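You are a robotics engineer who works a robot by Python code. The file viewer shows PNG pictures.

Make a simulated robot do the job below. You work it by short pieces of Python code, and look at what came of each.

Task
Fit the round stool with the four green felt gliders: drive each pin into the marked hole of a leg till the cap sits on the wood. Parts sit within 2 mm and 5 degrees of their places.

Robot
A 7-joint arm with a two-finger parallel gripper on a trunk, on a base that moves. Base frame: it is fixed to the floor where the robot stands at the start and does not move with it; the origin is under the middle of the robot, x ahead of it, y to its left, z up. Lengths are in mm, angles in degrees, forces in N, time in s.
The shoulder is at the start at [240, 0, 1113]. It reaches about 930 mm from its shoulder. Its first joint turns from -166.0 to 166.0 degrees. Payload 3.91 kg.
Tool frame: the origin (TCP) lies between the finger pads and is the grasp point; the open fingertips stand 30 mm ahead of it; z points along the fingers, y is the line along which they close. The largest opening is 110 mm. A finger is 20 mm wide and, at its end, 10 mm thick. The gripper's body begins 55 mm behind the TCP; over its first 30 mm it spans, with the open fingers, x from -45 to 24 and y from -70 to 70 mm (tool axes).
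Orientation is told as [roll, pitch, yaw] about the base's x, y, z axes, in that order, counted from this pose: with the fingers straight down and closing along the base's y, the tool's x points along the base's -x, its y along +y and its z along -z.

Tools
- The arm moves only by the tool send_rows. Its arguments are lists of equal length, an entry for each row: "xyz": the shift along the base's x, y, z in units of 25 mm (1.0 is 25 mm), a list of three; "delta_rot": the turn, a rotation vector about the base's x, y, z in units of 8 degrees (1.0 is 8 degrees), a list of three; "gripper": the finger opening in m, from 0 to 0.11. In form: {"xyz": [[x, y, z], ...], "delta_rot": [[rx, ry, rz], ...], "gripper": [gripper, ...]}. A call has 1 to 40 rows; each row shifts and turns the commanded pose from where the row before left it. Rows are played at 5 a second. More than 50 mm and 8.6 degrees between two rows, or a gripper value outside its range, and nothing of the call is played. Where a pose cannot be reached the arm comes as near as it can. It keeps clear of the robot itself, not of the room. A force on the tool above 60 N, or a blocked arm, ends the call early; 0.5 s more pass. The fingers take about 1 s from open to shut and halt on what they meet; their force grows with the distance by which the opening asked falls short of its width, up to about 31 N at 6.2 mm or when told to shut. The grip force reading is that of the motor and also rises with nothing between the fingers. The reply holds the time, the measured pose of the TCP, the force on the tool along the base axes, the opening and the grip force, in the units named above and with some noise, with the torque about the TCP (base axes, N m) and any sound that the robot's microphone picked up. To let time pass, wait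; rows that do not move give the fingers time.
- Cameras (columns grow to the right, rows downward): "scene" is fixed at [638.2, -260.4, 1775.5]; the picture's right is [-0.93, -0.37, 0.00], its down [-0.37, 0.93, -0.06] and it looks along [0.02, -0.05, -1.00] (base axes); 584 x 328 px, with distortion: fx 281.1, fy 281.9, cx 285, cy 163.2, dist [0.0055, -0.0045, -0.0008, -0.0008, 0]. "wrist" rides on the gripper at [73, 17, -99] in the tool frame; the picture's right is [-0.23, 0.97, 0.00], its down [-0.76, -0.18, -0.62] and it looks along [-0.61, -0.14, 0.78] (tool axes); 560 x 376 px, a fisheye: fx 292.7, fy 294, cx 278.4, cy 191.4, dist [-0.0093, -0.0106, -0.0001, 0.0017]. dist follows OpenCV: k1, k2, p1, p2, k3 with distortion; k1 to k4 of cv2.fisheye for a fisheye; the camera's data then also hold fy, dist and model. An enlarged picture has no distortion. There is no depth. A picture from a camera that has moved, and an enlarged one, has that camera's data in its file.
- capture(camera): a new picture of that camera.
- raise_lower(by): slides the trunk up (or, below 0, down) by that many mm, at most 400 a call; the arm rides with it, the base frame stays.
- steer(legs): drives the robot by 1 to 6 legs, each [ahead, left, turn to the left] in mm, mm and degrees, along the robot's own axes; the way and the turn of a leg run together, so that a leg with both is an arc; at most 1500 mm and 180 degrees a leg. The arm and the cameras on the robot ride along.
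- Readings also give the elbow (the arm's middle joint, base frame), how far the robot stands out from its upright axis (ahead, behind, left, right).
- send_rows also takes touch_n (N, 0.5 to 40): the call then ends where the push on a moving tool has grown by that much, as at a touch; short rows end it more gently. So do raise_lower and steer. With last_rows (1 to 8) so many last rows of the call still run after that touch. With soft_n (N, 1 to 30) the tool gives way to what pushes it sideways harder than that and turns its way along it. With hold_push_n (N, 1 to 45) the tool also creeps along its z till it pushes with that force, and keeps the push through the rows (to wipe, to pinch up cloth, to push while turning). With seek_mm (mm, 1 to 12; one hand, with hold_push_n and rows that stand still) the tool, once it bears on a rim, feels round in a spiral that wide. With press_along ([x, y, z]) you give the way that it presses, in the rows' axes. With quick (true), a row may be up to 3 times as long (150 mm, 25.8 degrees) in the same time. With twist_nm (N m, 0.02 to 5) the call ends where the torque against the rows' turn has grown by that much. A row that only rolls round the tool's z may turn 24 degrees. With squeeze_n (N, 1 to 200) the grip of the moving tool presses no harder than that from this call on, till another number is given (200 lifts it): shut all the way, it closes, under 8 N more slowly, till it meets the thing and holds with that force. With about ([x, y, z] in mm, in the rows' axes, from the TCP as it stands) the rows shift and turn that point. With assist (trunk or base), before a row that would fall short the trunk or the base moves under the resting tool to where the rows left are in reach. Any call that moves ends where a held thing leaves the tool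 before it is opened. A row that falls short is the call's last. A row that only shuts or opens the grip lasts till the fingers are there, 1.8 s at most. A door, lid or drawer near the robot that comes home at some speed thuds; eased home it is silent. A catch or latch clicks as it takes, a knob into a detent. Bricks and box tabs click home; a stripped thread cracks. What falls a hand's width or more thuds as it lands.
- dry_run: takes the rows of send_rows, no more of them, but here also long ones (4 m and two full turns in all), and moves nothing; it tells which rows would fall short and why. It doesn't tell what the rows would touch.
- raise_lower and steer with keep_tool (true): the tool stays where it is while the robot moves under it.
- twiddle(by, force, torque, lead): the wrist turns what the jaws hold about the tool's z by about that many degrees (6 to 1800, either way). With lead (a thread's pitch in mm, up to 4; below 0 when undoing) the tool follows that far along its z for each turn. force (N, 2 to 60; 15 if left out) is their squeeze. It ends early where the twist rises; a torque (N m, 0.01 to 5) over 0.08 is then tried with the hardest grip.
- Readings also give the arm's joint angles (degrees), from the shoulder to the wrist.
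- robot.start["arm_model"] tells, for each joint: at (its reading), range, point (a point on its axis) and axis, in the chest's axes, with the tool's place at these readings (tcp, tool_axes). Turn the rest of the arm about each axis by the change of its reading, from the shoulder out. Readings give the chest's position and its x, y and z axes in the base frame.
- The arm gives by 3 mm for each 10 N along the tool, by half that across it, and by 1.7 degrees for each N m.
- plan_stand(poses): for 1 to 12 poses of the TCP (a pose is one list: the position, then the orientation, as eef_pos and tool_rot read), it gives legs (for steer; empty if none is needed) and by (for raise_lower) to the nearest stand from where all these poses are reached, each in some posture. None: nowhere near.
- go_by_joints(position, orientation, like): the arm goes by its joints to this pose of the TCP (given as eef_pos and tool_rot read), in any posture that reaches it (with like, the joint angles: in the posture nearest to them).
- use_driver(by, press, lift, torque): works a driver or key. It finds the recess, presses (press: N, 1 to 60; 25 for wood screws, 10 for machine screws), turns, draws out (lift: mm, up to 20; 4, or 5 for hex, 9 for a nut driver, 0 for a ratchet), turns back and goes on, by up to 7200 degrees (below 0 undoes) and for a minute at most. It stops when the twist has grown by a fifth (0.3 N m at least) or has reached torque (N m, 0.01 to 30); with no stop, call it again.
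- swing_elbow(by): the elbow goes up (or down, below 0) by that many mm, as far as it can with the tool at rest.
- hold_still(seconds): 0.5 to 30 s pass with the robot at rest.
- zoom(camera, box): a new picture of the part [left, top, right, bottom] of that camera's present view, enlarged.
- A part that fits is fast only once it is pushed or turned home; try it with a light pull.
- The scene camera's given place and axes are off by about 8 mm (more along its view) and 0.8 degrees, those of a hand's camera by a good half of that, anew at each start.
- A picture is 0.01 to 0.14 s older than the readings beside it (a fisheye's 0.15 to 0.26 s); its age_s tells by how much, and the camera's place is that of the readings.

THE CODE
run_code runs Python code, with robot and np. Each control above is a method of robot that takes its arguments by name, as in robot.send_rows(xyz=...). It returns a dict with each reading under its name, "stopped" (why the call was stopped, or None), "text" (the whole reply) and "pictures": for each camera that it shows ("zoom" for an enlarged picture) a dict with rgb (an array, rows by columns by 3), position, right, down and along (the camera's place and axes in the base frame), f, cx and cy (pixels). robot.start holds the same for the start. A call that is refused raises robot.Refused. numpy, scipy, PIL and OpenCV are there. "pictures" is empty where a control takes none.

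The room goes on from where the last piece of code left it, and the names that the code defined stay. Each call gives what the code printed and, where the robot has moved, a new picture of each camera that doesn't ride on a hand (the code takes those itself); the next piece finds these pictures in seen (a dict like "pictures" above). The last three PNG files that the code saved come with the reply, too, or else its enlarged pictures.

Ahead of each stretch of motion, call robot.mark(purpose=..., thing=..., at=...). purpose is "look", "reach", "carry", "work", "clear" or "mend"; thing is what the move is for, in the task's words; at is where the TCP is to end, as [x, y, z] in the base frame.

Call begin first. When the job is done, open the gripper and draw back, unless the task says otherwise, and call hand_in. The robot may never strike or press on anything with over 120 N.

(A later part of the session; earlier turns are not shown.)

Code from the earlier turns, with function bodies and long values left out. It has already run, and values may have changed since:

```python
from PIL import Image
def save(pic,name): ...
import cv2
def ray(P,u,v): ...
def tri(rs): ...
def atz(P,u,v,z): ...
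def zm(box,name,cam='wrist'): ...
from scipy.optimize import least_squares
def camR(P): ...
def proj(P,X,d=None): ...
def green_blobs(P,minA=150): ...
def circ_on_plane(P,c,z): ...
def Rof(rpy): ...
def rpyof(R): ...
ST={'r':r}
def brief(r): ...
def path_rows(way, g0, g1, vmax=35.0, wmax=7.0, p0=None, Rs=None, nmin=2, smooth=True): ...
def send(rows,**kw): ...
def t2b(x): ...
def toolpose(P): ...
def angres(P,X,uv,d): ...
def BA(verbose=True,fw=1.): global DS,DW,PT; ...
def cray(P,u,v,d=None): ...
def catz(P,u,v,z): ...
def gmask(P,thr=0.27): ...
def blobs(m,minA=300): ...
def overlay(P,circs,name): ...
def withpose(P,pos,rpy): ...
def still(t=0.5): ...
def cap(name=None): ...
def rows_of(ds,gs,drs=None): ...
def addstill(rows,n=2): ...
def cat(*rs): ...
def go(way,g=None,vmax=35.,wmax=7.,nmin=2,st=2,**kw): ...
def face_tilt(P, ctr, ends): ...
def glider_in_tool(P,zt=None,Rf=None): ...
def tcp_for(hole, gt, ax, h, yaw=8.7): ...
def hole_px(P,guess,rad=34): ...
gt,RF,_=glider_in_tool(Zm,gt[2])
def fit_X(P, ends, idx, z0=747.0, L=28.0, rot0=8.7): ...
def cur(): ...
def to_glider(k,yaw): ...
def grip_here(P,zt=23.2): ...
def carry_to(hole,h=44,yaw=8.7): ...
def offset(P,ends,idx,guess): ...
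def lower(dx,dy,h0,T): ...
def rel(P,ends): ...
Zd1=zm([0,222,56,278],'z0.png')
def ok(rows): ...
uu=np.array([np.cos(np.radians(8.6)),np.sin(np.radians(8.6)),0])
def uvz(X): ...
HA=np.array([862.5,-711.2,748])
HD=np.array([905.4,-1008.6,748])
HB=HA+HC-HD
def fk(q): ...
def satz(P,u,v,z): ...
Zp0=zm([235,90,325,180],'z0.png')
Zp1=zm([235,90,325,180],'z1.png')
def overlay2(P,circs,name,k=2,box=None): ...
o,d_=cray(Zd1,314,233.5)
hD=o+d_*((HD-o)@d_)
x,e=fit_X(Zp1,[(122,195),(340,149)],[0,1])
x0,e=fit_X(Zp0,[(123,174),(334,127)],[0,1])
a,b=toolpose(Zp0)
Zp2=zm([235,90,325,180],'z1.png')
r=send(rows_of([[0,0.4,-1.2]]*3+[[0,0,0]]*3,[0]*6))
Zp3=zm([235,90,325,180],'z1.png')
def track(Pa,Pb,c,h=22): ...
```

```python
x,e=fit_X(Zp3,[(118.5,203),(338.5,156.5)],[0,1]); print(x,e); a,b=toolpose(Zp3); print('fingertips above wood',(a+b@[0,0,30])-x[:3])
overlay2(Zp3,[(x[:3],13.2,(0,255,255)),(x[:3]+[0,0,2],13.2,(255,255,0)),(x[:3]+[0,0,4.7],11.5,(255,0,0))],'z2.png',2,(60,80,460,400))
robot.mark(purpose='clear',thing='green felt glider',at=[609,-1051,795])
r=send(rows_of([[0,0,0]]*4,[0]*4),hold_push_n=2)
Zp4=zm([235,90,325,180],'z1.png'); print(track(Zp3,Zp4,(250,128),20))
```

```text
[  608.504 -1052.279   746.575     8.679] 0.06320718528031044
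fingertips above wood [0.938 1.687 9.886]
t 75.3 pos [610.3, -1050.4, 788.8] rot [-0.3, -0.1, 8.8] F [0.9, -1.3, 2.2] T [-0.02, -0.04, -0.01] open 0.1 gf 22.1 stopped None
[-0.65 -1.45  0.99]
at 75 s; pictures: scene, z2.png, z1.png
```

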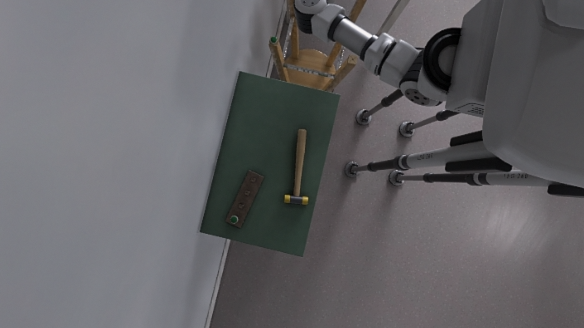

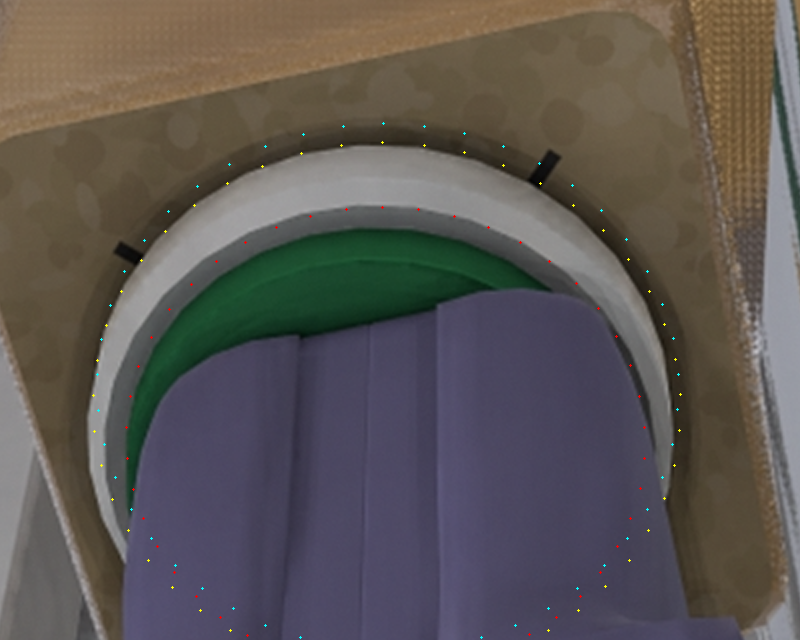

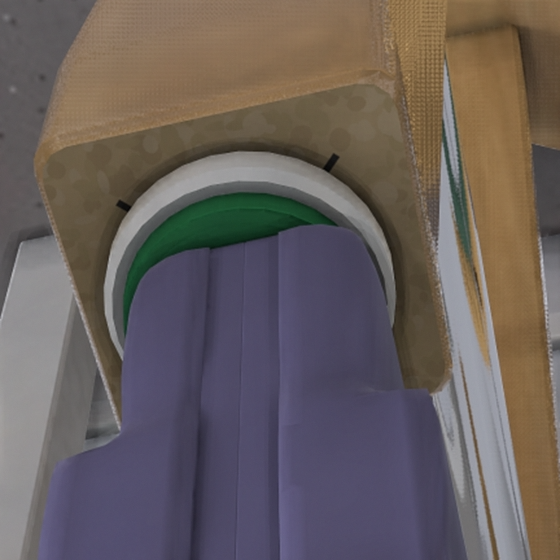

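```python
def hop(H,z=803,yaw=8.7):
    p,R=cur(); T=np.r_[H[:2],z]; Rt=Rof([0,0,yaw]); d=T-p; d[2]=0; d/=np.linalg.norm(d)
    rows=addstill(cat(rows_of([[0,0,5],[0,0,12]],[0,0]),path_rows([(np.r_[(p+30*d)[:2],825],Rt),(np.r_[(T-30*d)[:2],822],Rt),(T,Rt)],0,0,vmax=44,p0=p+[0,0,17],Rs=R)),3)
    if ok(rows):
        robot.mark(purpose='reach',thing='green felt glider',at=T.tolist()); send(rows)
hop(HD+[0.3,0,0])
Zq0=zm([235,85,325,175],'z0.png')
```

```text
15 every row is in reach
t 78.4 pos [905.5, -1008.9, 802.9] rot [0.3, -0.1, 8.7] F [0.0, 0.5, 0.0] T [0.0, 0.0, -0.02] open 0.1 gf 21.8 stopped None
at 78 s; pictures: scene, z0.png
```

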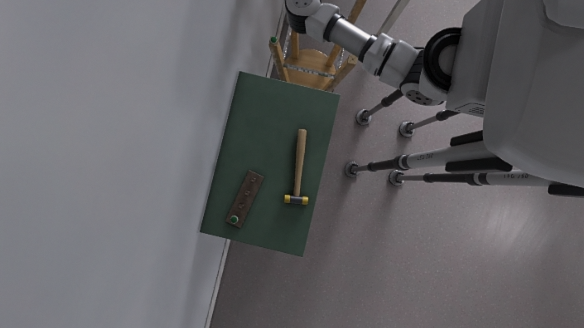

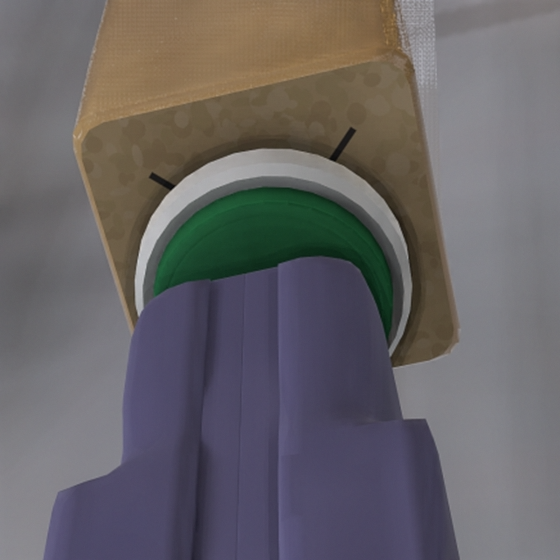

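```python
x,e=fit_X(Zq0,[(150.5,175),(354,129)],[0,1]); a,b=toolpose(Zq0); print('tips-hole',(a+b@[0,0,30])-x[:3])
robot.mark(purpose='work',thing='green felt glider',at=[905.5,-1008.6,788])
r=send(rows_of([[0,0.3,-3],[0,0.3,-3]]+[[0,0,0]]*10,[0]*12),hold_push_n=45); print(r['text'].split('\n')[-1],r.get('mean force'))
Zq1=zm([235,90,325,180],'z1.png')
```

```text
tips-hole [ 0.706 -0.553 23.923]
t 81.0 pos [906.7, -1008.9, 793.4] rot [-0.1, -0.2, 8.7] F [-2.1, 1.9, 43.8] T [0.14, 0.16, -0.01] open 0.1 gf 22.1 stopped None
chest axes: [[0.9883, 0.1522, 0.0034], [-0.1522, 0.9884, -0.0025], [-0.0038, 0.002, 1.0]] [-2.64, 2.79, 39.66]
at 81 s; pictures: scene, z1.png
```

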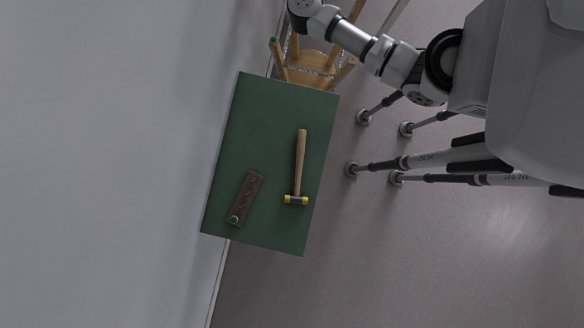

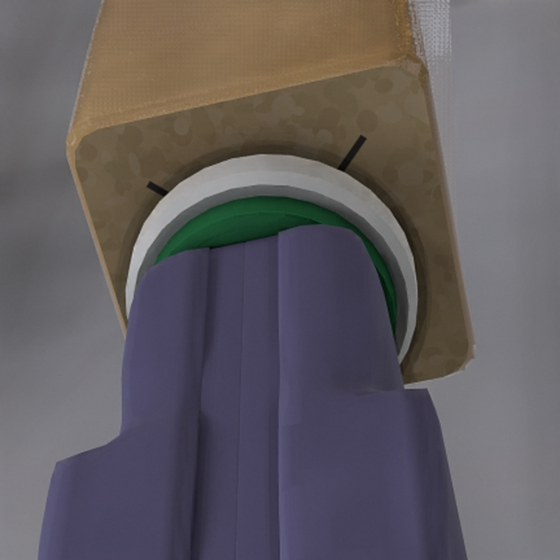

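```python
r=send(rows_of([[0,0,-1.6]]*4+[[0,0,0]]*3,[0]*7)); print(r['mean force'], r['text'].split('\n')[-1])
Zq2=zm([235,90,325,180],'z1.png'); print(track(Zq1,Zq2,(260,115),20))
```

```text
t 82.5 pos [906.3, -1006.6, 789.2] rot [-0.1, -0.2, 8.8] F [-2.8, 5.6, 49.1] T [0.2, 0.19, -0.02] open 0.1 gf 22.3 stopped None
[-3.02, 5.4, 48.46] heard: snap
[-3.65 18.25  0.86]
at 83 s; pictures: scene, z1.png
```

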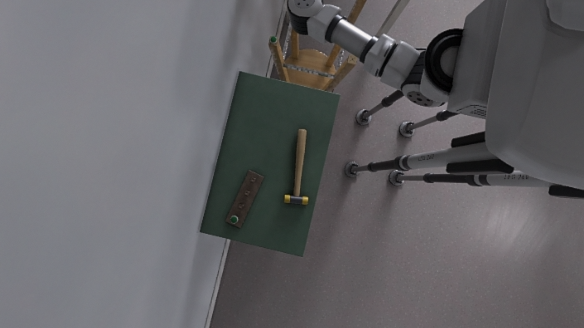

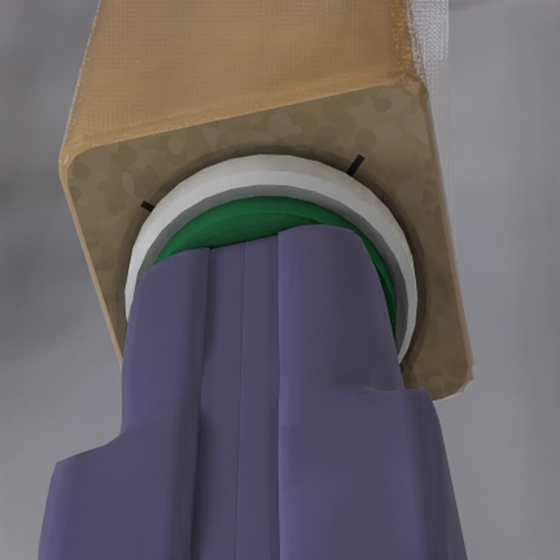

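```python
r=send(rows_of([[0,0.2,-1.4]]*3+[[0,0,0]]*3,[0]*6)); print(r['mean force'], r['text'].split('\n')[-1])
Zq3=zm([235,90,325,180],'z1.png'); print(track(Zq2,Zq3,(260,130),20))
```

```text
t 83.8 pos [906.3, -1006.4, 789.0] rot [-0.4, -0.2, 8.8] F [-2.7, 4.2, 56.1] T [0.21, 0.15, 0.03] open 0.1 gf 21.7 stopped None
[-3.56, 4.05, 55.31] chest axes: [[0.9883, 0.1522, 0.0043], [-0.1522, 0.9884, -0.0031], [-0.0047, 0.0024, 1.0]]
[-1.95  1.35  0.99]
at 84 s; pictures: scene, z1.png
```

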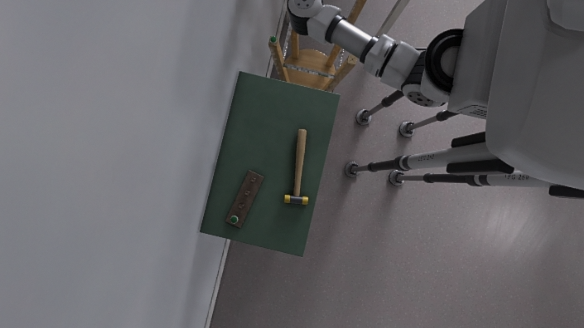

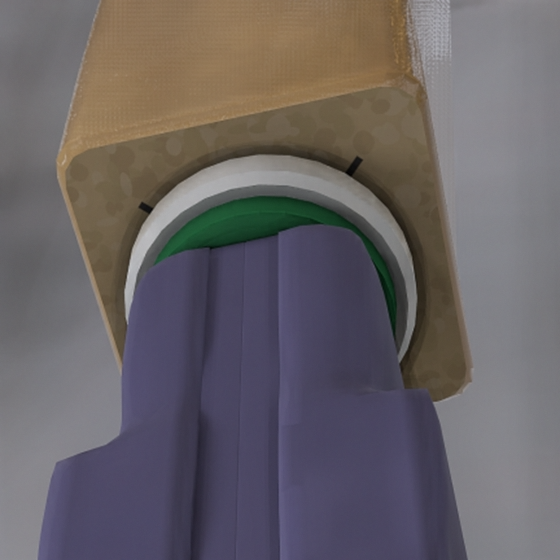

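```python
robot.mark(purpose='clear',thing='green felt glider',at=[906,-1008,790])
r=send(rows_of([[0,0,0]]*4,[0]*4),hold_push_n=2)
Zq4=zm([235,90,325,180],'z1.png'); print(track(Zq3,Zq4,(260,130),20))
hop(HA+[0,0.3,0])
Zr0=zm([235,85,325,175],'z0.png')
W15=cap(); uv=proj(W15,HD+[0,0,4],DW); print(uv)
u,v=int(uv[0]),int(uv[1]); Zd2=zm([max(0,u-22),v-22,max(0,u-22)+44,v+22],'z2.png')
```

```text
t 84.9 pos [906.0, -1006.3, 789.4] rot [0.0, 0.0, 8.6] F [-0.3, -1.7, 3.9] T [-0.07, -0.03, -0.01] open 0.1 gf 21.7 stopped None
[-1.25 -1.25  0.99]
15 every row is in reach
t 88.0 pos [862.0, -711.5, 800.1] rot [0.3, -0.1, 8.7] F [0.0, 0.1, 0.2] T [-0.02, -0.02, 0.0] open 0.1 gf 22.3 stopped None
camtool [ 863.04 -710.47  798.71] [ 0.31 -0.    8.67]
[ -0.221 207.931]
at 88 s; pictures: scene, z1.png, z0.png, z2.png
```

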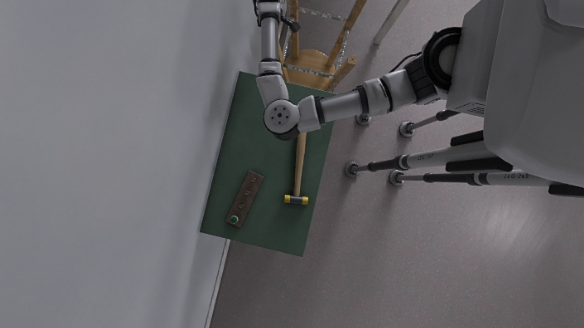

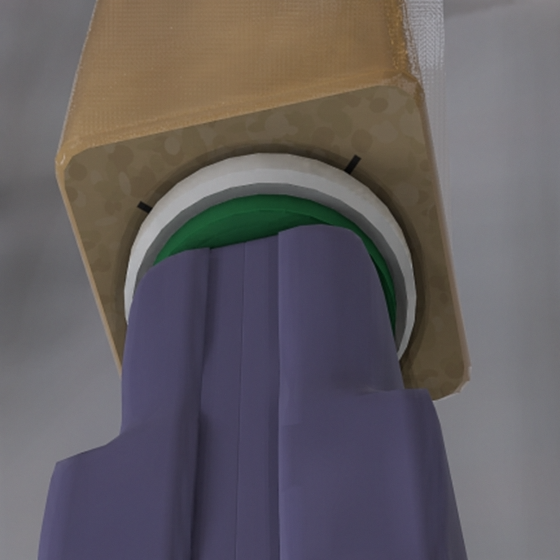

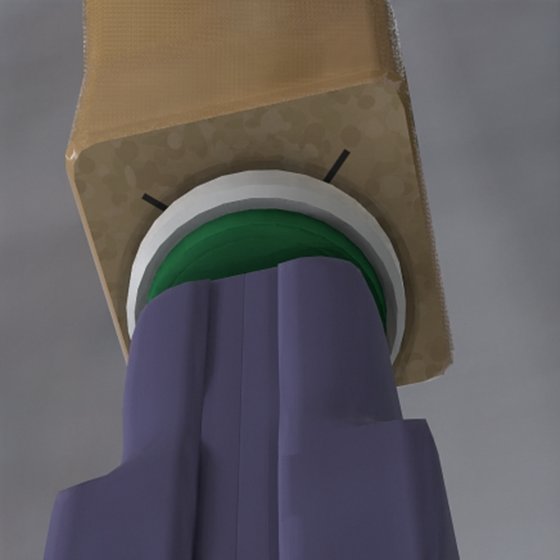

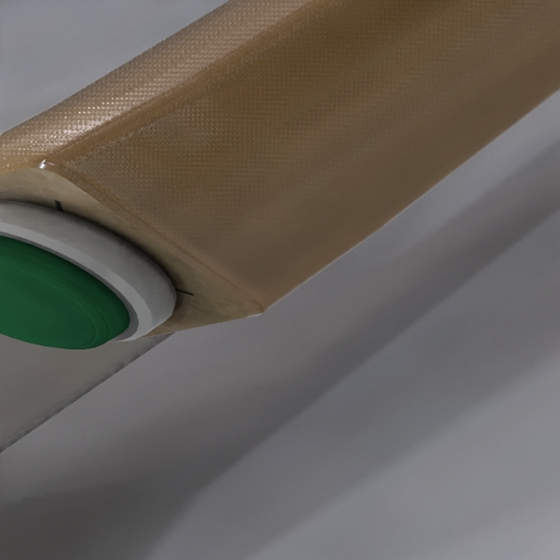

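```python
try:
    Zd3=zm([-22,186,22,230],'z0.png'); print(Zd3['f'],Zd3['cx'],Zd3['cy'])
except Exception as ex: print(ex)
Zd4=zm([0,178,8,238],'z1.png'); print(Zd4['f'],Zd4['cx'],Zd4['cy'],proj(Zd4,HD,DW))
```

```text
-22 is not a number from 0 to 560
1773.2 2799.0 123.6 [255.775 252.402]
at 88 s; pictures: z1.png
```

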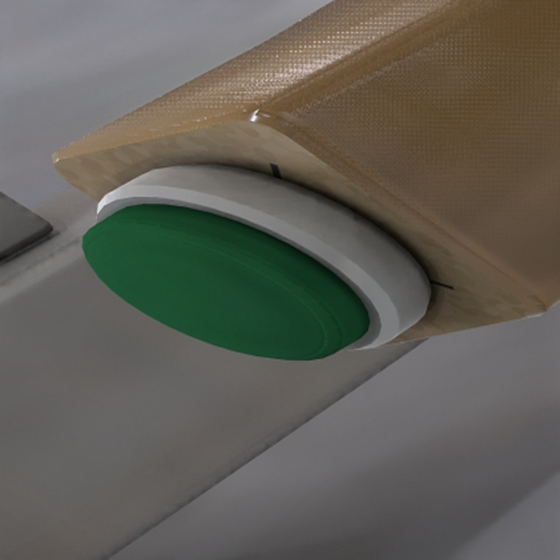

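```python
x,e=fit_X(Zd4,[(274,164.5),(453,288)],[1,2],rot0=8.65); print(x,e)
# keep the range at the known one
def fit_X2(P,ends,idx,H):
    an=np.radians(8.65+np.array([225,135,45,315])); E=14*np.c_[np.cos(an),np.sin(an),0*an]
    def f(c): return np.r_[np.concatenate([proj(P,c+E[i],DW)-e for e,i in zip(np.array(ends,float),idx)]),(c-H)/2]
    s=least_squares(f,H); return s.x,s.fun
c,e=fit_X2(Zd4,[(274,164.5),(453,288)],[1,2],HD); print(c,e)
overlay2(Zd4,[(c,13.2,(0,255,255)),(c+[0,0,1.5],13.2,(255,255,0))],'z0.png',3,(60,120,470,380))
overlay2(Zd4,[],'z1.png',3,(60,120,470,380))
```

```text
[  906.863 -1008.515   744.713     8.656] 0.028161820076434196
[  906.515 -1007.627   745.19 ] [-0.253 -0.196  0.237  0.236  0.558  0.487 -1.405]
at 88 s; pictures: z0.png, z1.png
```

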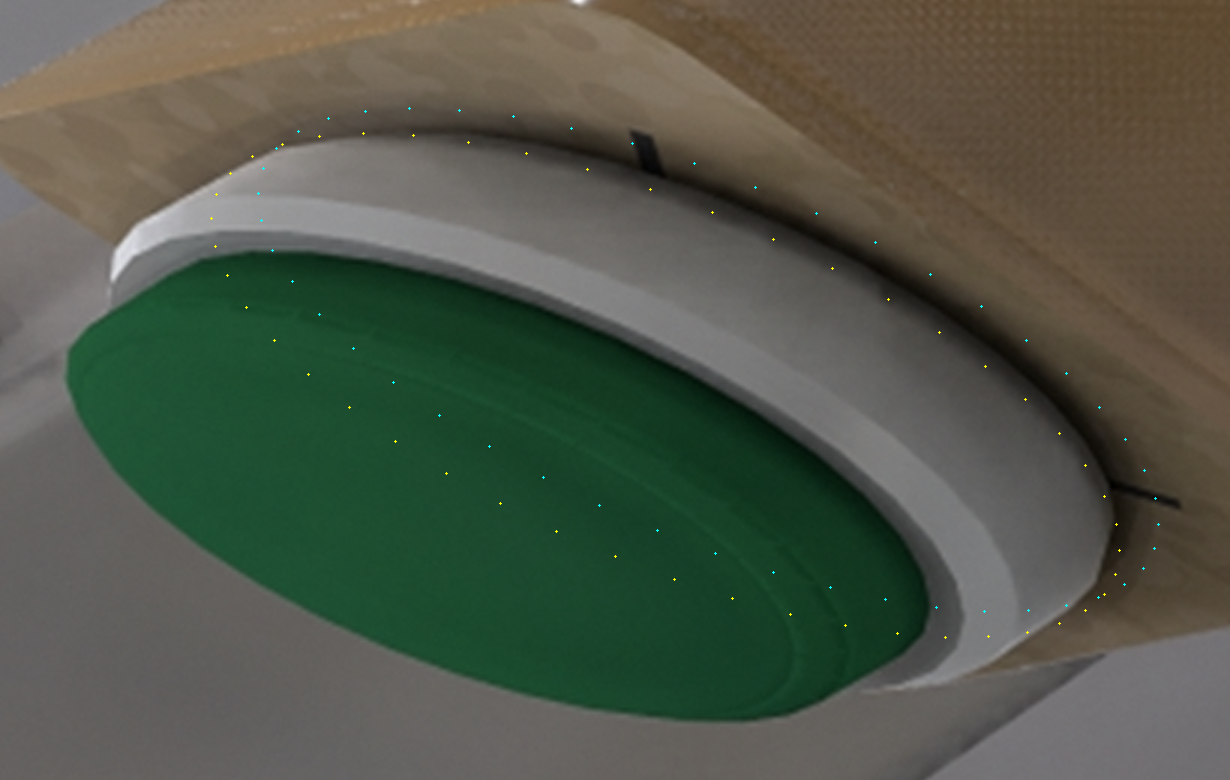

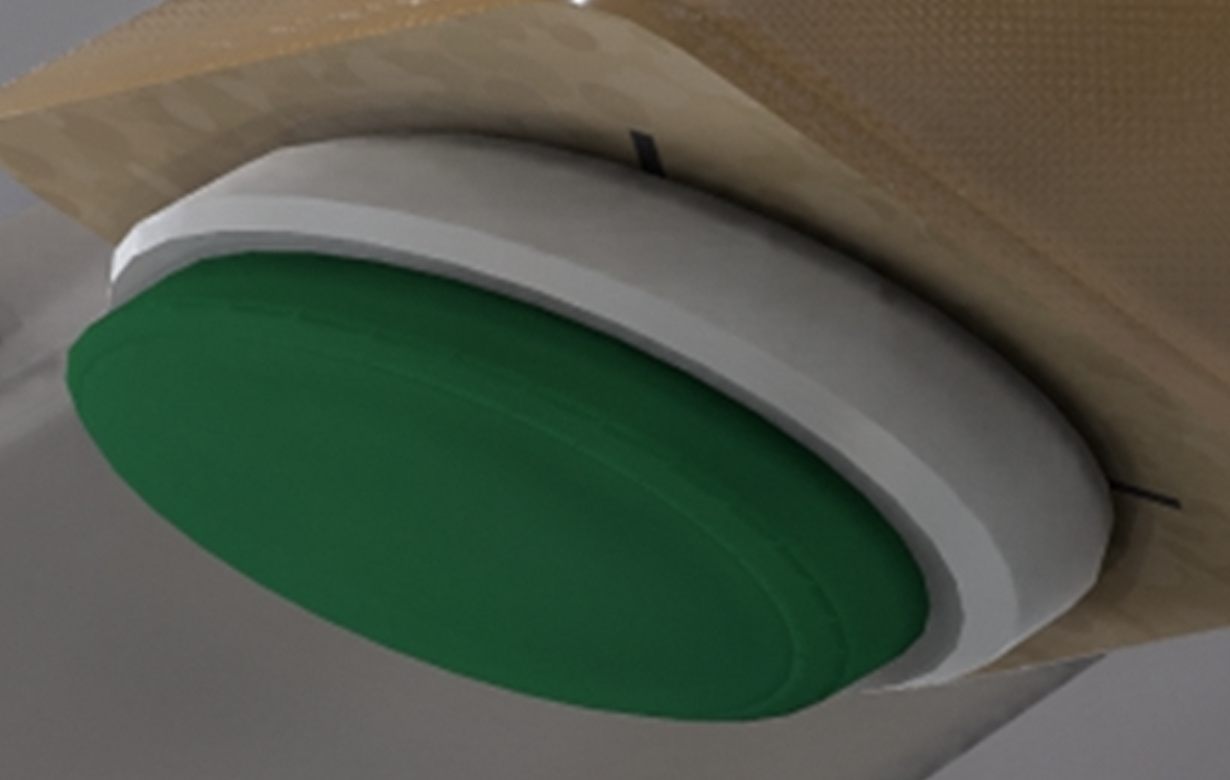

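```python
pts=np.array([(283,146),(330,138),(365,134),(415,133),(470,135),(530,143),(590,156),(660,176),(740,206),(820,243),(890,281),(950,322),(1000,361),(1050,408),(1085,448),(1108,482),(1114,515),(1108,553),(1098,580)],float)
pts=(pts+.5)/3-.5+[60,120]
def rimfit(P,pts,c,r=None):
    def f(x): return [np.linalg.norm(catz(P,u,v,c[2]+x[0])[:2]-c[:2])-(x[1] if r is None else r) for u,v in pts]
    s=least_squares(f,[1,13.]); return s.x,np.std(s.fun)
print(rimfit(Zd4,pts,c),rimfit(Zd4,pts,x[:3]))
for z in (0,0.5,1,1.5,2):
    Q=np.array([catz(Zd4,u,v,x[2]+z)[:2] for u,v in pts]); s=np.linalg.lstsq(np.c_[2*Q,np.ones(len(Q))],(Q**2).sum(1),rcond=None)[0]
    print(z,s[:2]-x[:2],np.sqrt(s[2]+s[0]**2+s[1]**2))
# the same from the steep view of this cap
xx,e=fit_X(Zq4,[(138,204.5),(358.5,157)],[0,1]); print(xx,e)
im=cv2.resize(np.asarray(Zq4['rgb']).astype('uint8')[130:330,110:430],None,fx=4,fy=4,interpolation=cv2.INTER_CUBIC); Image.fromarray(im).save('z0.png')
```

```text
(array([ 0.671, 12.636]), np.float64(0.17204075466721813)) (array([ 0.69 , 12.675]), np.float64(0.1748065808497731))
0 [ 0.339 -1.352] 12.6871021002568
0.5 [-0.035 -0.382] 12.64666395237083
1 [-0.409  0.588] 12.606225804440326
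1.5 [-0.783  1.557] 12.565787656562138
2 [-1.157  2.527] 12.525349508578769
[  903.888 -1008.217   748.122     8.565] 0.4064282180424712
at 88 s; pictures: z0.png
```

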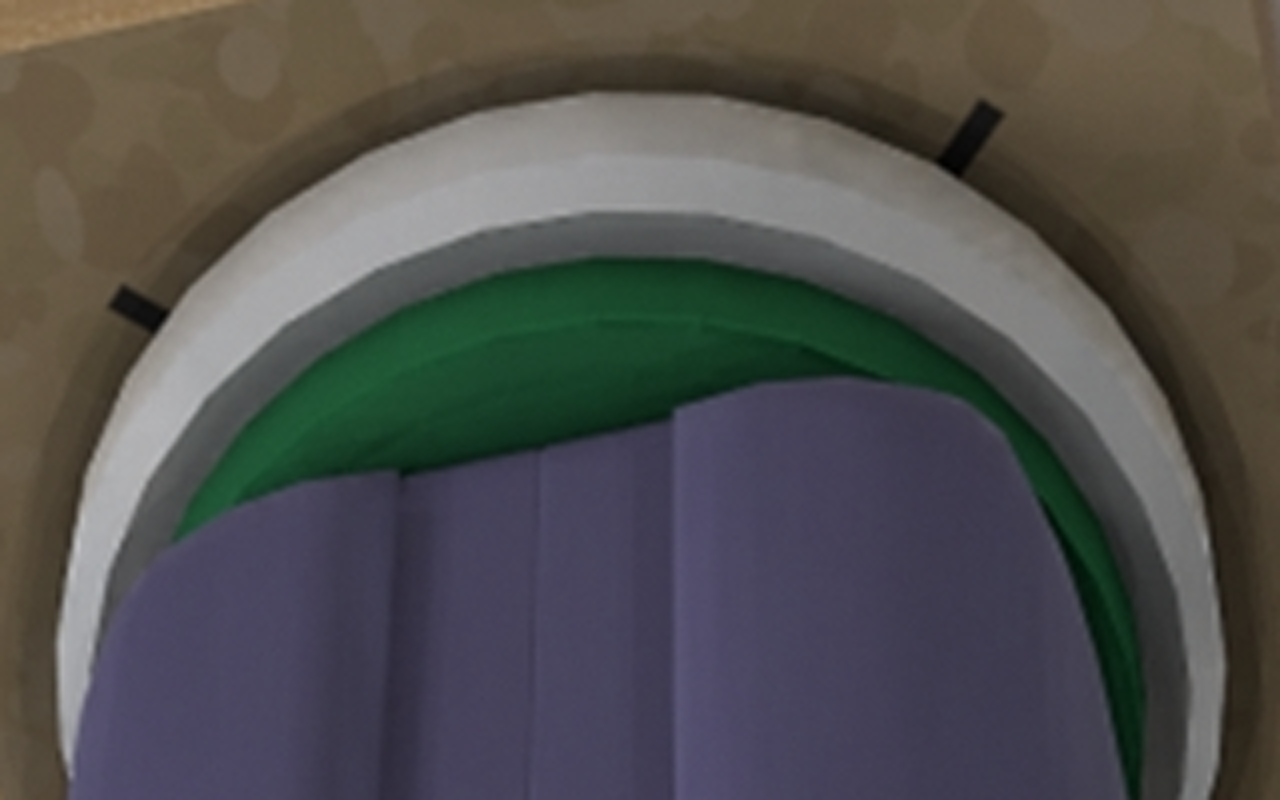

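```python
from scipy.ndimage import map_coordinates
def rim_pts(P,c,angs,z=1.,r0=11.8,r1=14.5):
    im=np.asarray(P['rgb']).astype(np.float32); s=cv2.GaussianBlur(im[...,2],(0,0),0.7); out=[]
    for an in np.radians(angs):
        rs=np.linspace(r0,r1,80); Q=proj(P,c+np.c_[rs*np.cos(an),rs*np.sin(an),z+0*rs],DW)
        val=map_coordinates(s,[Q[:,1],Q[:,0]],order=1); g=np.gradient(cv2.GaussianBlur(val[:,None],(0,0),2)[:,0]); out.append(Q[np.argmin(g)])
    return np.array(out)
def steep_gap(P,ends,z=1.):
    x,e=fit_X(P,ends,[0,1]); pts=rim_pts(P,x[:3],np.arange(150,230,5),z=z,r0=11.5,r1=14.2)
    return rimfit(P,pts,x[:3],r=12.65)[0][0].round(2),rimfit(P,pts,x[:3],r=12.65)[1].round(2)
print('D',steep_gap(Zq4,[(138,204.5),(358.5,157)]))
print('C',steep_gap(Zp3,[(118.5,203),(338.5,156.5)]))
print('C at 41 N',steep_gap(Zp1,[(122,195),(340,149)],3))
print('C before',steep_gap(Zp0,[(123,174),(334,127)],6))
print('D before',steep_gap(Zq0,[(150.5,175),(354,129)],6))
print('A before',steep_gap(Zr0,[(143,196),(348,151)],6))
x,e=fit_X(Zr0,[(143,196),(348,151)],[0,1]); a,b=toolpose(Zr0); print('tips-hole',(a+b@[0,0,30])-x[:3])
```

```text
D (np.float64(0.83), np.float64(0.14))
C (np.float64(0.9), np.float64(0.14))
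C at 41 N (np.float64(2.4), np.float64(0.23))
C before (np.float64(5.42), np.float64(0.14))
D before (np.float64(6.3), np.float64(0.14))
A before (np.float64(6.08), np.float64(0.15))
tips-hole [-0.398  0.207 21.596]
at 88 s; pictures: none, as the robot has not moved
```

```python
robot.mark(purpose='work',thing='green felt glider',at=[862.5,-711.2,788])
r=send(rows_of([[0.4,0,-2],[0.3,0,-2]]+[[0,0,0]]*8,[0]*10),hold_push_n=45); print(r['text'].split('\n')[-1],r.get('mean force'))
Zr1=zm([235,90,325,180],'z0.png')
F=r['contact_force'][2]; n=min(6.4,max(0,(54.5-F)/1.8))
r=send(rows_of([[0,0,-n/4]]*4+[[0,0,0]]*2,[0]*6)); print(r['mean force'], r['text'].split('\n')[-1])
Zr2=zm([235,90,325,180],'z1.png'); print(track(Zr1,Zr2,(260,120),20))
```

```text
t 90.2 pos [862.0, -710.7, 792.7] rot [0.2, -0.2, 8.6] F [-5.7, 2.8, 44.2] T [0.06, 0.27, 0.0] open 0.1 gf 22.4 stopped None
chest axes: [[0.9883, 0.1522, 0.0036], [-0.1522, 0.9884, -0.001], [-0.0037, 0.0005, 1.0]] [-5.07, 2.06, 40.67]
t 91.5 pos [863.0, -711.1, 787.7] rot [0.2, -0.2, 8.5] F [-6.9, 2.9, 48.4] T [0.1, 0.29, 0.02] open 0.1 gf 22.8 stopped None
[-6.27, 3.13, 47.82] heard: snap
[-3.45 19.05  0.95]
at 92 s; pictures: scene, z0.png, z1.png
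```

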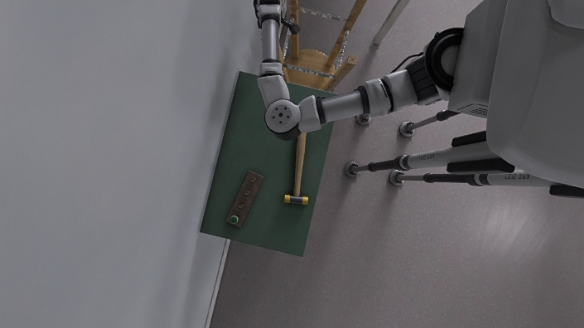

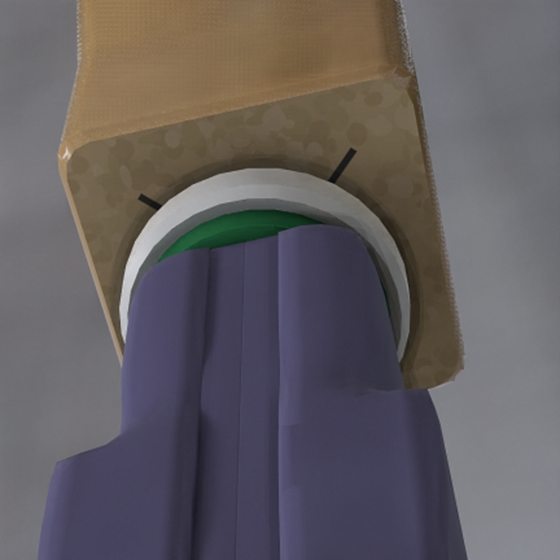

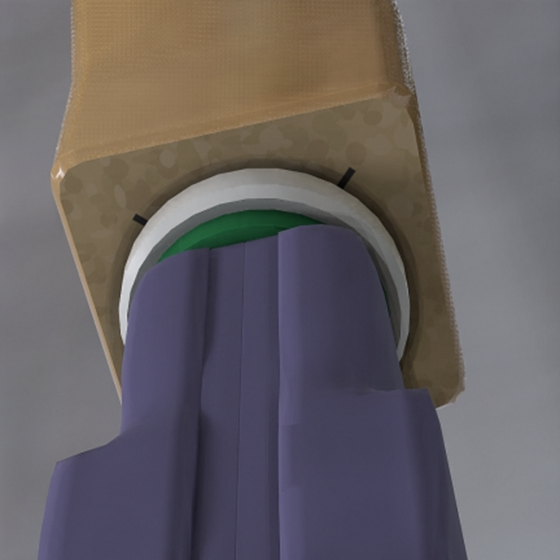

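```python
print('A now',steep_gap(Zr2,[(134.5,216.5),(353,169)]))
r=send(rows_of([[-0.3,0.1,-1.1]]*3+[[0,0,0]]*3,[0]*6)); print(r['mean force'], r['text'].split('\n')[-1])
Zr3=zm([235,90,325,180],'z0.png'); t=track(Zr2,Zr3,(260,140),20); print(t)
print('A',steep_gap(Zr3,[np.array([134.5,216.5])+t[:2],np.array([353,169])+t[:2]]))
robot.mark(purpose='clear',thing='green felt glider',at=[862.5,-711.2,789])
r=send(rows_of([[0,0,0]]*4,[0]*4),hold_push_n=2)
Zr4=zm([235,90,325,180],'z1.png'); t=track(Zr2,Zr4,(260,140),20); print(t)
print('A',steep_gap(Zr4,[np.array([134.5,216.5])+t[:2],np.array([353,169])+t[:2]]))
```

```text
A now (np.float64(1.28), np.float64(0.19))
t 92.8 pos [862.8, -710.7, 787.5] rot [-0.3, -0.3, 8.5] F [-4.2, 2.5, 54.1] T [0.05, 0.19, 0.01] open 0.1 gf 22.0 stopped None
[-4.72, 2.6, 53.99] chest axes: [[0.9884, 0.1521, 0.0043], [-0.1521, 0.9884, -0.0012], [-0.0044, 0.0005, 1.0]]
[-0.55  1.65  0.97]
A (np.float64(0.99), np.float64(0.16))
t 93.8 pos [863.0, -710.9, 787.9] rot [0.1, 0.1, 8.5] F [0.2, 0.2, 4.3] T [0.03, -0.03, 0.06] open 0.1 gf 22.3 stopped None
[-0.85  0.35  0.98]
A (np.float64(1.03), np.float64(0.17))
at 94 s; pictures: scene, z0.png, z1.png
```

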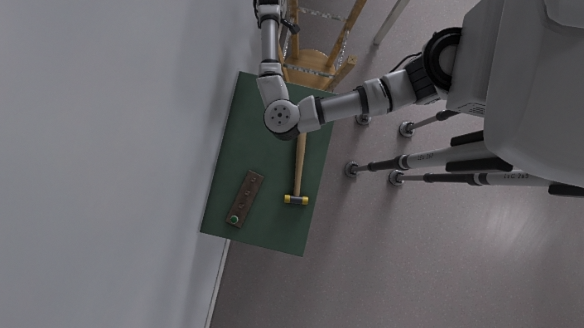

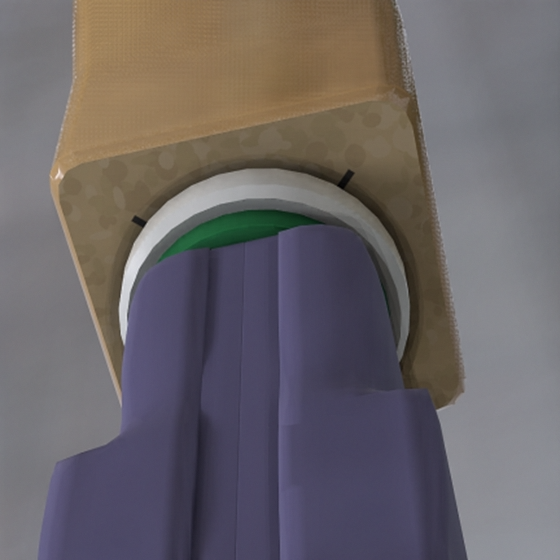

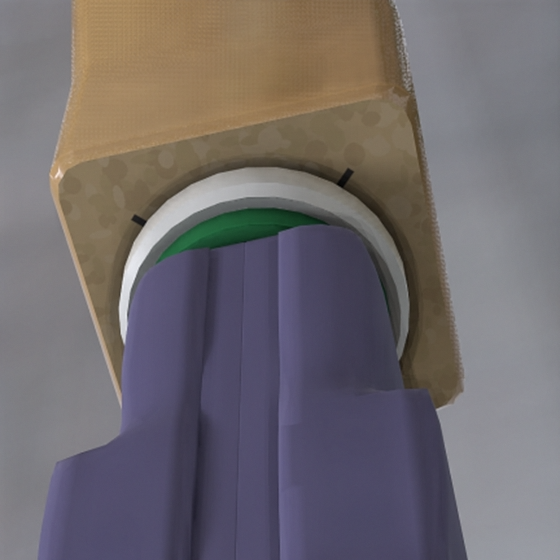

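```python
x,e=fit_X(Zr4,[np.array([134.5,216.5])+t[:2],np.array([353,169])+t[:2]],[0,1]); a,b=toolpose(Zr4); off=(a+b@[0,-0.38,30])-x[:3]; print('tips-hole',off)
def pulltest(off,T):
    robot.mark(purpose='work',thing='green felt glider',at=T)
    dx,dy=-off[0],-off[1]
    send(rows_of([[0,0,4],[dx,dy,0],[0,0,0],[0,0,-5],[0,0,-3.5],[0,0,0],[0,0,0]],[0,.036,.036,.036,.036,0,0]))
    Pa=zm([235,90,325,180],'z0.png')
    r=send(rows_of([[0,0,2],[0,0,2],[0,0,0],[0,0,0],[0,0,0]],[0]*5)); print(r['mean force'], r['text'].split('\n')[-1])
    Pb=zm([235,90,325,180],'z1.png'); return Pa,Pb
Pa,Pb=pulltest(off,[862.5,-711.2,781.5])
```

```text
tips-hole [-0.411  0.02  10.225]
t 96.7 pos [862.1, -711.5, 782.8] rot [-0.2, 0.1, 8.6] F [0.6, -2.4, 0.4] T [-0.09, -0.01, -0.01] open 24.3 gf 30.5 stopped None
t 97.8 pos [862.2, -711.5, 782.8] rot [-0.2, 0.3, 8.6] F [0.7, -3.2, -7.2] T [-0.12, -0.04, -0.01] open 24.3 gf 31.5 stopped None
[-0.05, -3.36, -6.17] chest axes: [[0.9884, 0.1521, -0.0005], [-0.1521, 0.9884, 0.0003], [0.0005, -0.0002, 1.0]]
at 98 s; pictures: scene, z0.png, z1.png
```

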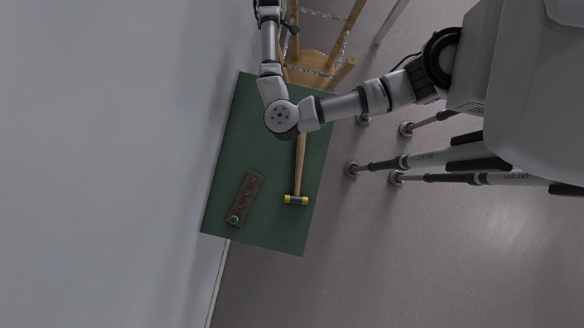

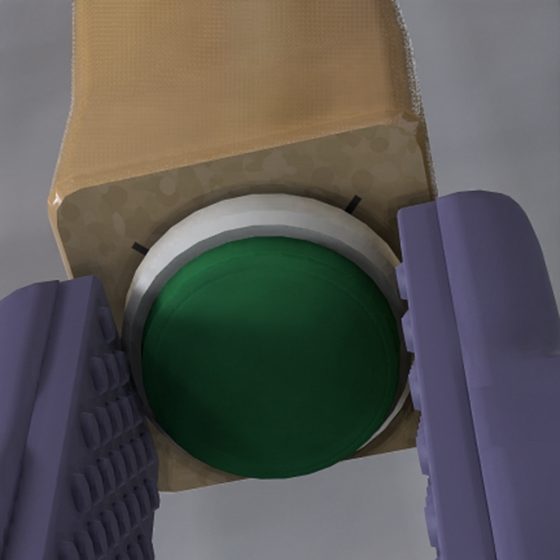

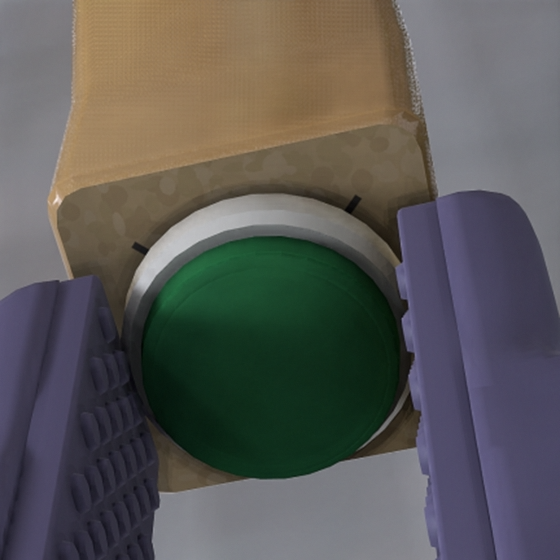

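```python
print(steep_gap(Pb,[(134.5,245.5),(358.5,197.5)]))
rows=to_glider('G3',36)
rows['xyz'][0]=[0,0,-4/25]
if ok(rows):
    r=send(rows); print(r['joint angles'])
    Zu=zm([235,90,325,180],'z0.png'); print(glider_in_tool(Zu,Rf=RF))
```

```text
(np.float64(0.74), np.float64(0.09))
27 every row is in reach
t 103.3 pos [745.4, -57.0, 817.3] rot [0.1, 0.0, 35.8] F [-0.7, 0.2, 1.0] T [0.01, 0.01, 0.02] open 40.2 gf 0.0 stopped None
[-81.0, 84.4, 97.0, 63.2, 92.0, 81.3, 170.2]
(array([-1.021, -3.064, 22.832]), np.float64(11.591692844488675), np.float64(0.25056344071857245))
at 103 s; pictures: scene, z0.png
```

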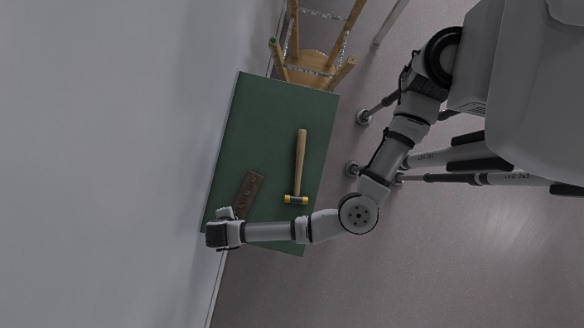

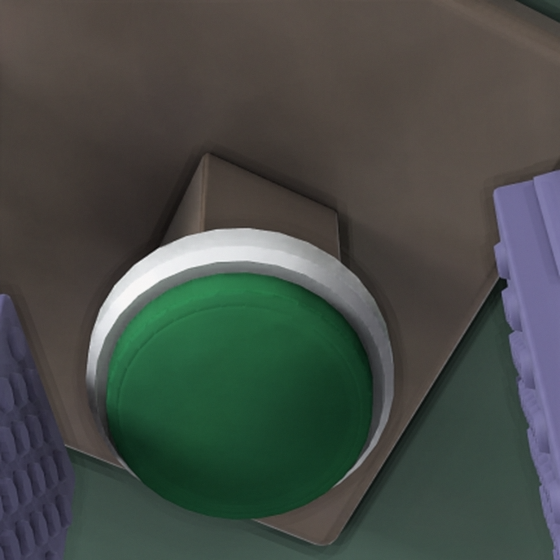

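```python
gt,ax=grip_here(Zu,22.5)
assert 23<ST['r']['opening']<26 and abs(gt[0])<2
T,Rt=tcp_for(HB,gt,ax,44,8.7)
robot.mark(purpose='carry',thing='green felt glider',at=T.tolist())
send(rows_of([[0,0,4],[0,0,10],[0,0,16],[0,0,14],[0,0,6]],[0]*5))
r=robot.steer(legs=[[-160,0,0]]); ST['r']=r; brief(r); print(r['robot x, y, heading'])
p,R=np.array(r['eef_pos']),Rof(r['tool_rot'])
mid=np.array([590,-560,858.])
rows=addstill(path_rows([(mid,Rof([0,0,15])),(T+[5,40,30],Rt),(T,Rt)],0,0,vmax=44,p0=p,Rs=R),3)
if ok(rows):
    r=send(rows); print(r['joint angles'])
    W16=cap('w12.png'); Zv=zm([240,80,330,170],'z1.png')
```

```text
shift [ 2.399 -1.577 -0.337]
t 104.6 pos [747.3, -59.4, 818.2] rot [0.1, 0.0, 35.8] F [-0.1, -0.8, 0.0] T [-0.01, 0.03, 0.02] open 24.6 gf 31.3 stopped None
(array([ 0.463, -0.28 , 22.808]), np.float64(11.591692844488675), np.float64(0.22405335593597106))
t 106.0 pos [747.8, -59.4, 866.9] rot [0.1, 0.0, 35.9] F [-0.5, -1.0, 0.0] T [-0.01, 0.0, 0.02] open 24.6 gf 30.9 stopped None
t 107.8 pos [587.3, -85.5, 866.5] rot [0.0, 0.0, 35.8] F [-0.4, 0.3, -0.3] T [-0.02, -0.01, 0.0] open 24.6 gf 31.0 stopped None
[3.4, -667.6, 8.7]
21 every row is in reach
t 112.0 pos [564.8, -753.8, 813.9] rot [0.4, -0.3, 8.7] F [-0.9, -0.3, 0.0] T [-0.02, -0.03, -0.03] open 24.6 gf 30.9 stopped None
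[-37.4, 80.7, 103.1, 131.8, 105.9, 87.0, 84.1]
camtool [ 565.32 -753.71  812.16] [ 0.36 -0.29  8.82]
at 112 s; pictures: scene, z0.png, w12.png, z1.png
```

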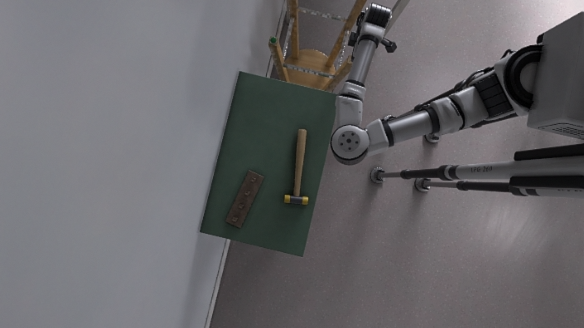

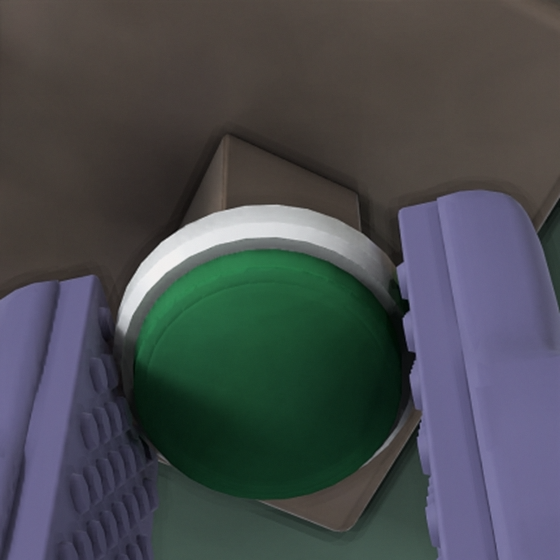

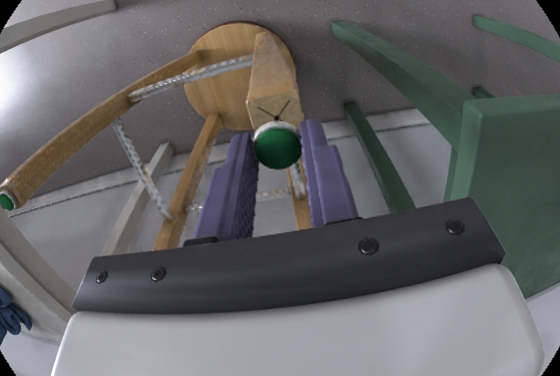

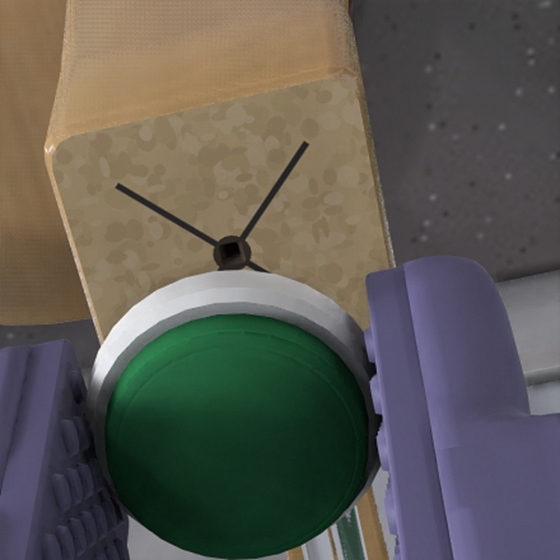

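```python
Zc4=zm([0,170,12,230],'z2.png')
h,G,tip,uv=offset(Zv,[(117,185.5),(306.5,142.5)],[0,1],(232,252))
a,b=toolpose(Zv); G=a+b@glider_in_tool(Zv,zt=gt[2])[0]-0.5*uu; dd=h-(G+b@ax*20); print(dd,G[2]-h[2])
Zx=lower(dd[0],dd[1],G[2]-h[2],[h[0],h[1],788])
```

```text
X [ 566.984 -754.088  747.175    8.679] 0.06 hole [ 566.886 -754.226  747.175] glider in tool [ 0.183 -0.316 23.252] felt [ 565.28  -753.891  788.908] hole-tip [  1.553  -0.389 -21.733]
[  2.307  -0.331 -22.176] 42.17561887248007
t 115.0 pos [566.2, -753.8, 790.3] rot [0.4, -0.3, 8.7] F [0.2, 1.5, 0.4] T [0.01, -0.04, -0.02] open 24.6 gf 31.2 stopped stopped in row 12: the force on the tool changed by as much as was asked; the commanded pose now lies on the row's line, as far along as the tool got
at 115 s; pictures: scene, z2.png, z0.png
```

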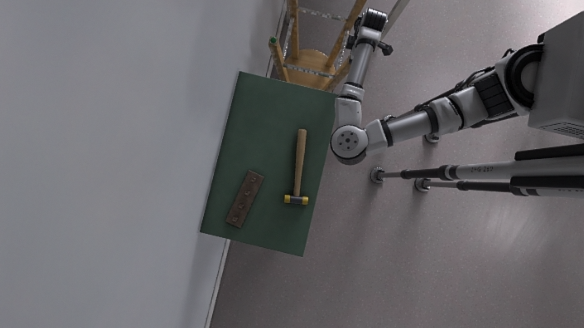

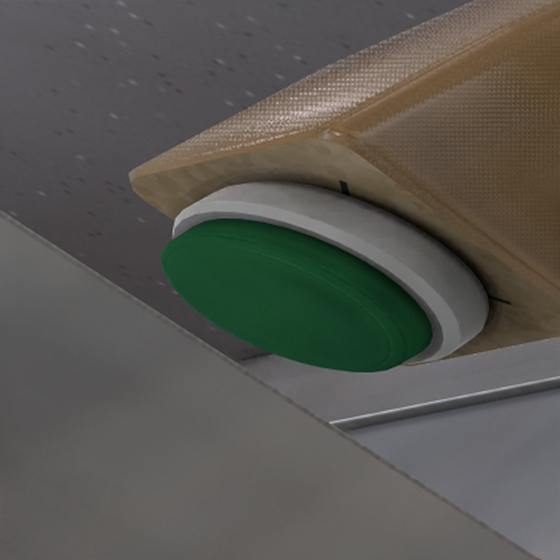

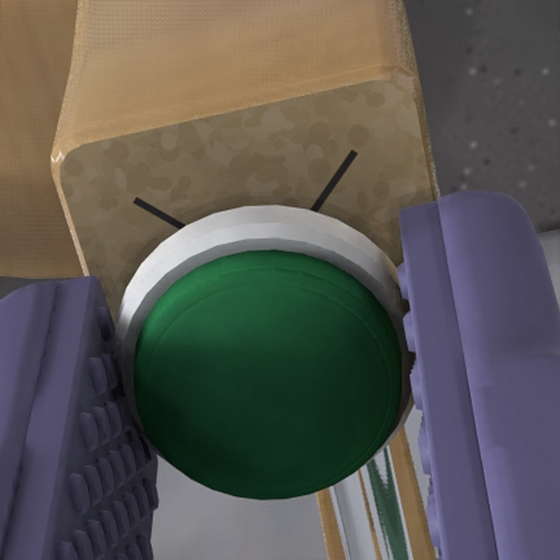

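```python
d=rel(Zx,[(134.5,200),(354.5,152)])
assert np.hypot(*d[:2])<1.3
robot.mark(purpose='work',thing='green felt glider',at=[566.3,-754,782])
r=send(rows_of([[0,0,0]]*8,[0]*8),hold_push_n=28)
r=send(rows_of([[0,0,0]]*4,[0]*4),hold_push_n=2)
Zy=zm([235,90,325,180],'z0.png'); print(glider_in_tool(Zy,Rf=RF))
if r['eef_pos'][2]<785.5:
    r=send(rows_of([[0,0,0],[0,0,7],[0,0,10],[0,0,0],[0,0,0]],[0.034,0.034,0.034,0,0]))
    Zs0=zm([235,90,325,180],'z1.png')
```

```text
X [ 566.067 -754.126  748.1      8.57 ] g [ 0.054 -0.368 23.555] felt-hole [ 0.955 -0.349 16.834] [ 0.518 -0.321 17.579]
t 116.8 pos [567.6, -754.4, 782.7] rot [0.3, -0.5, 8.6] F [0.2, 2.0, 26.5] T [0.07, 0.09, 0.0] open 24.6 gf 30.8 stopped None
t 117.8 pos [567.8, -754.4, 782.7] rot [0.3, -0.3, 8.7] F [0.0, 0.1, 1.1] T [0.03, 0.0, -0.01] open 24.6 gf 30.8 stopped None
(array([ 0.054, -0.402, 23.269]), np.float64(11.591692844488671), np.float64(0.20583725874701098))
t 120.1 pos [568.2, -753.4, 800.4] rot [0.3, -0.3, 8.5] F [-0.8, 0.3, 0.5] T [-0.04, -0.01, -0.03] open 0.0 gf 21.6 stopped None
at 120 s; pictures: scene, z0.png, z1.png
```

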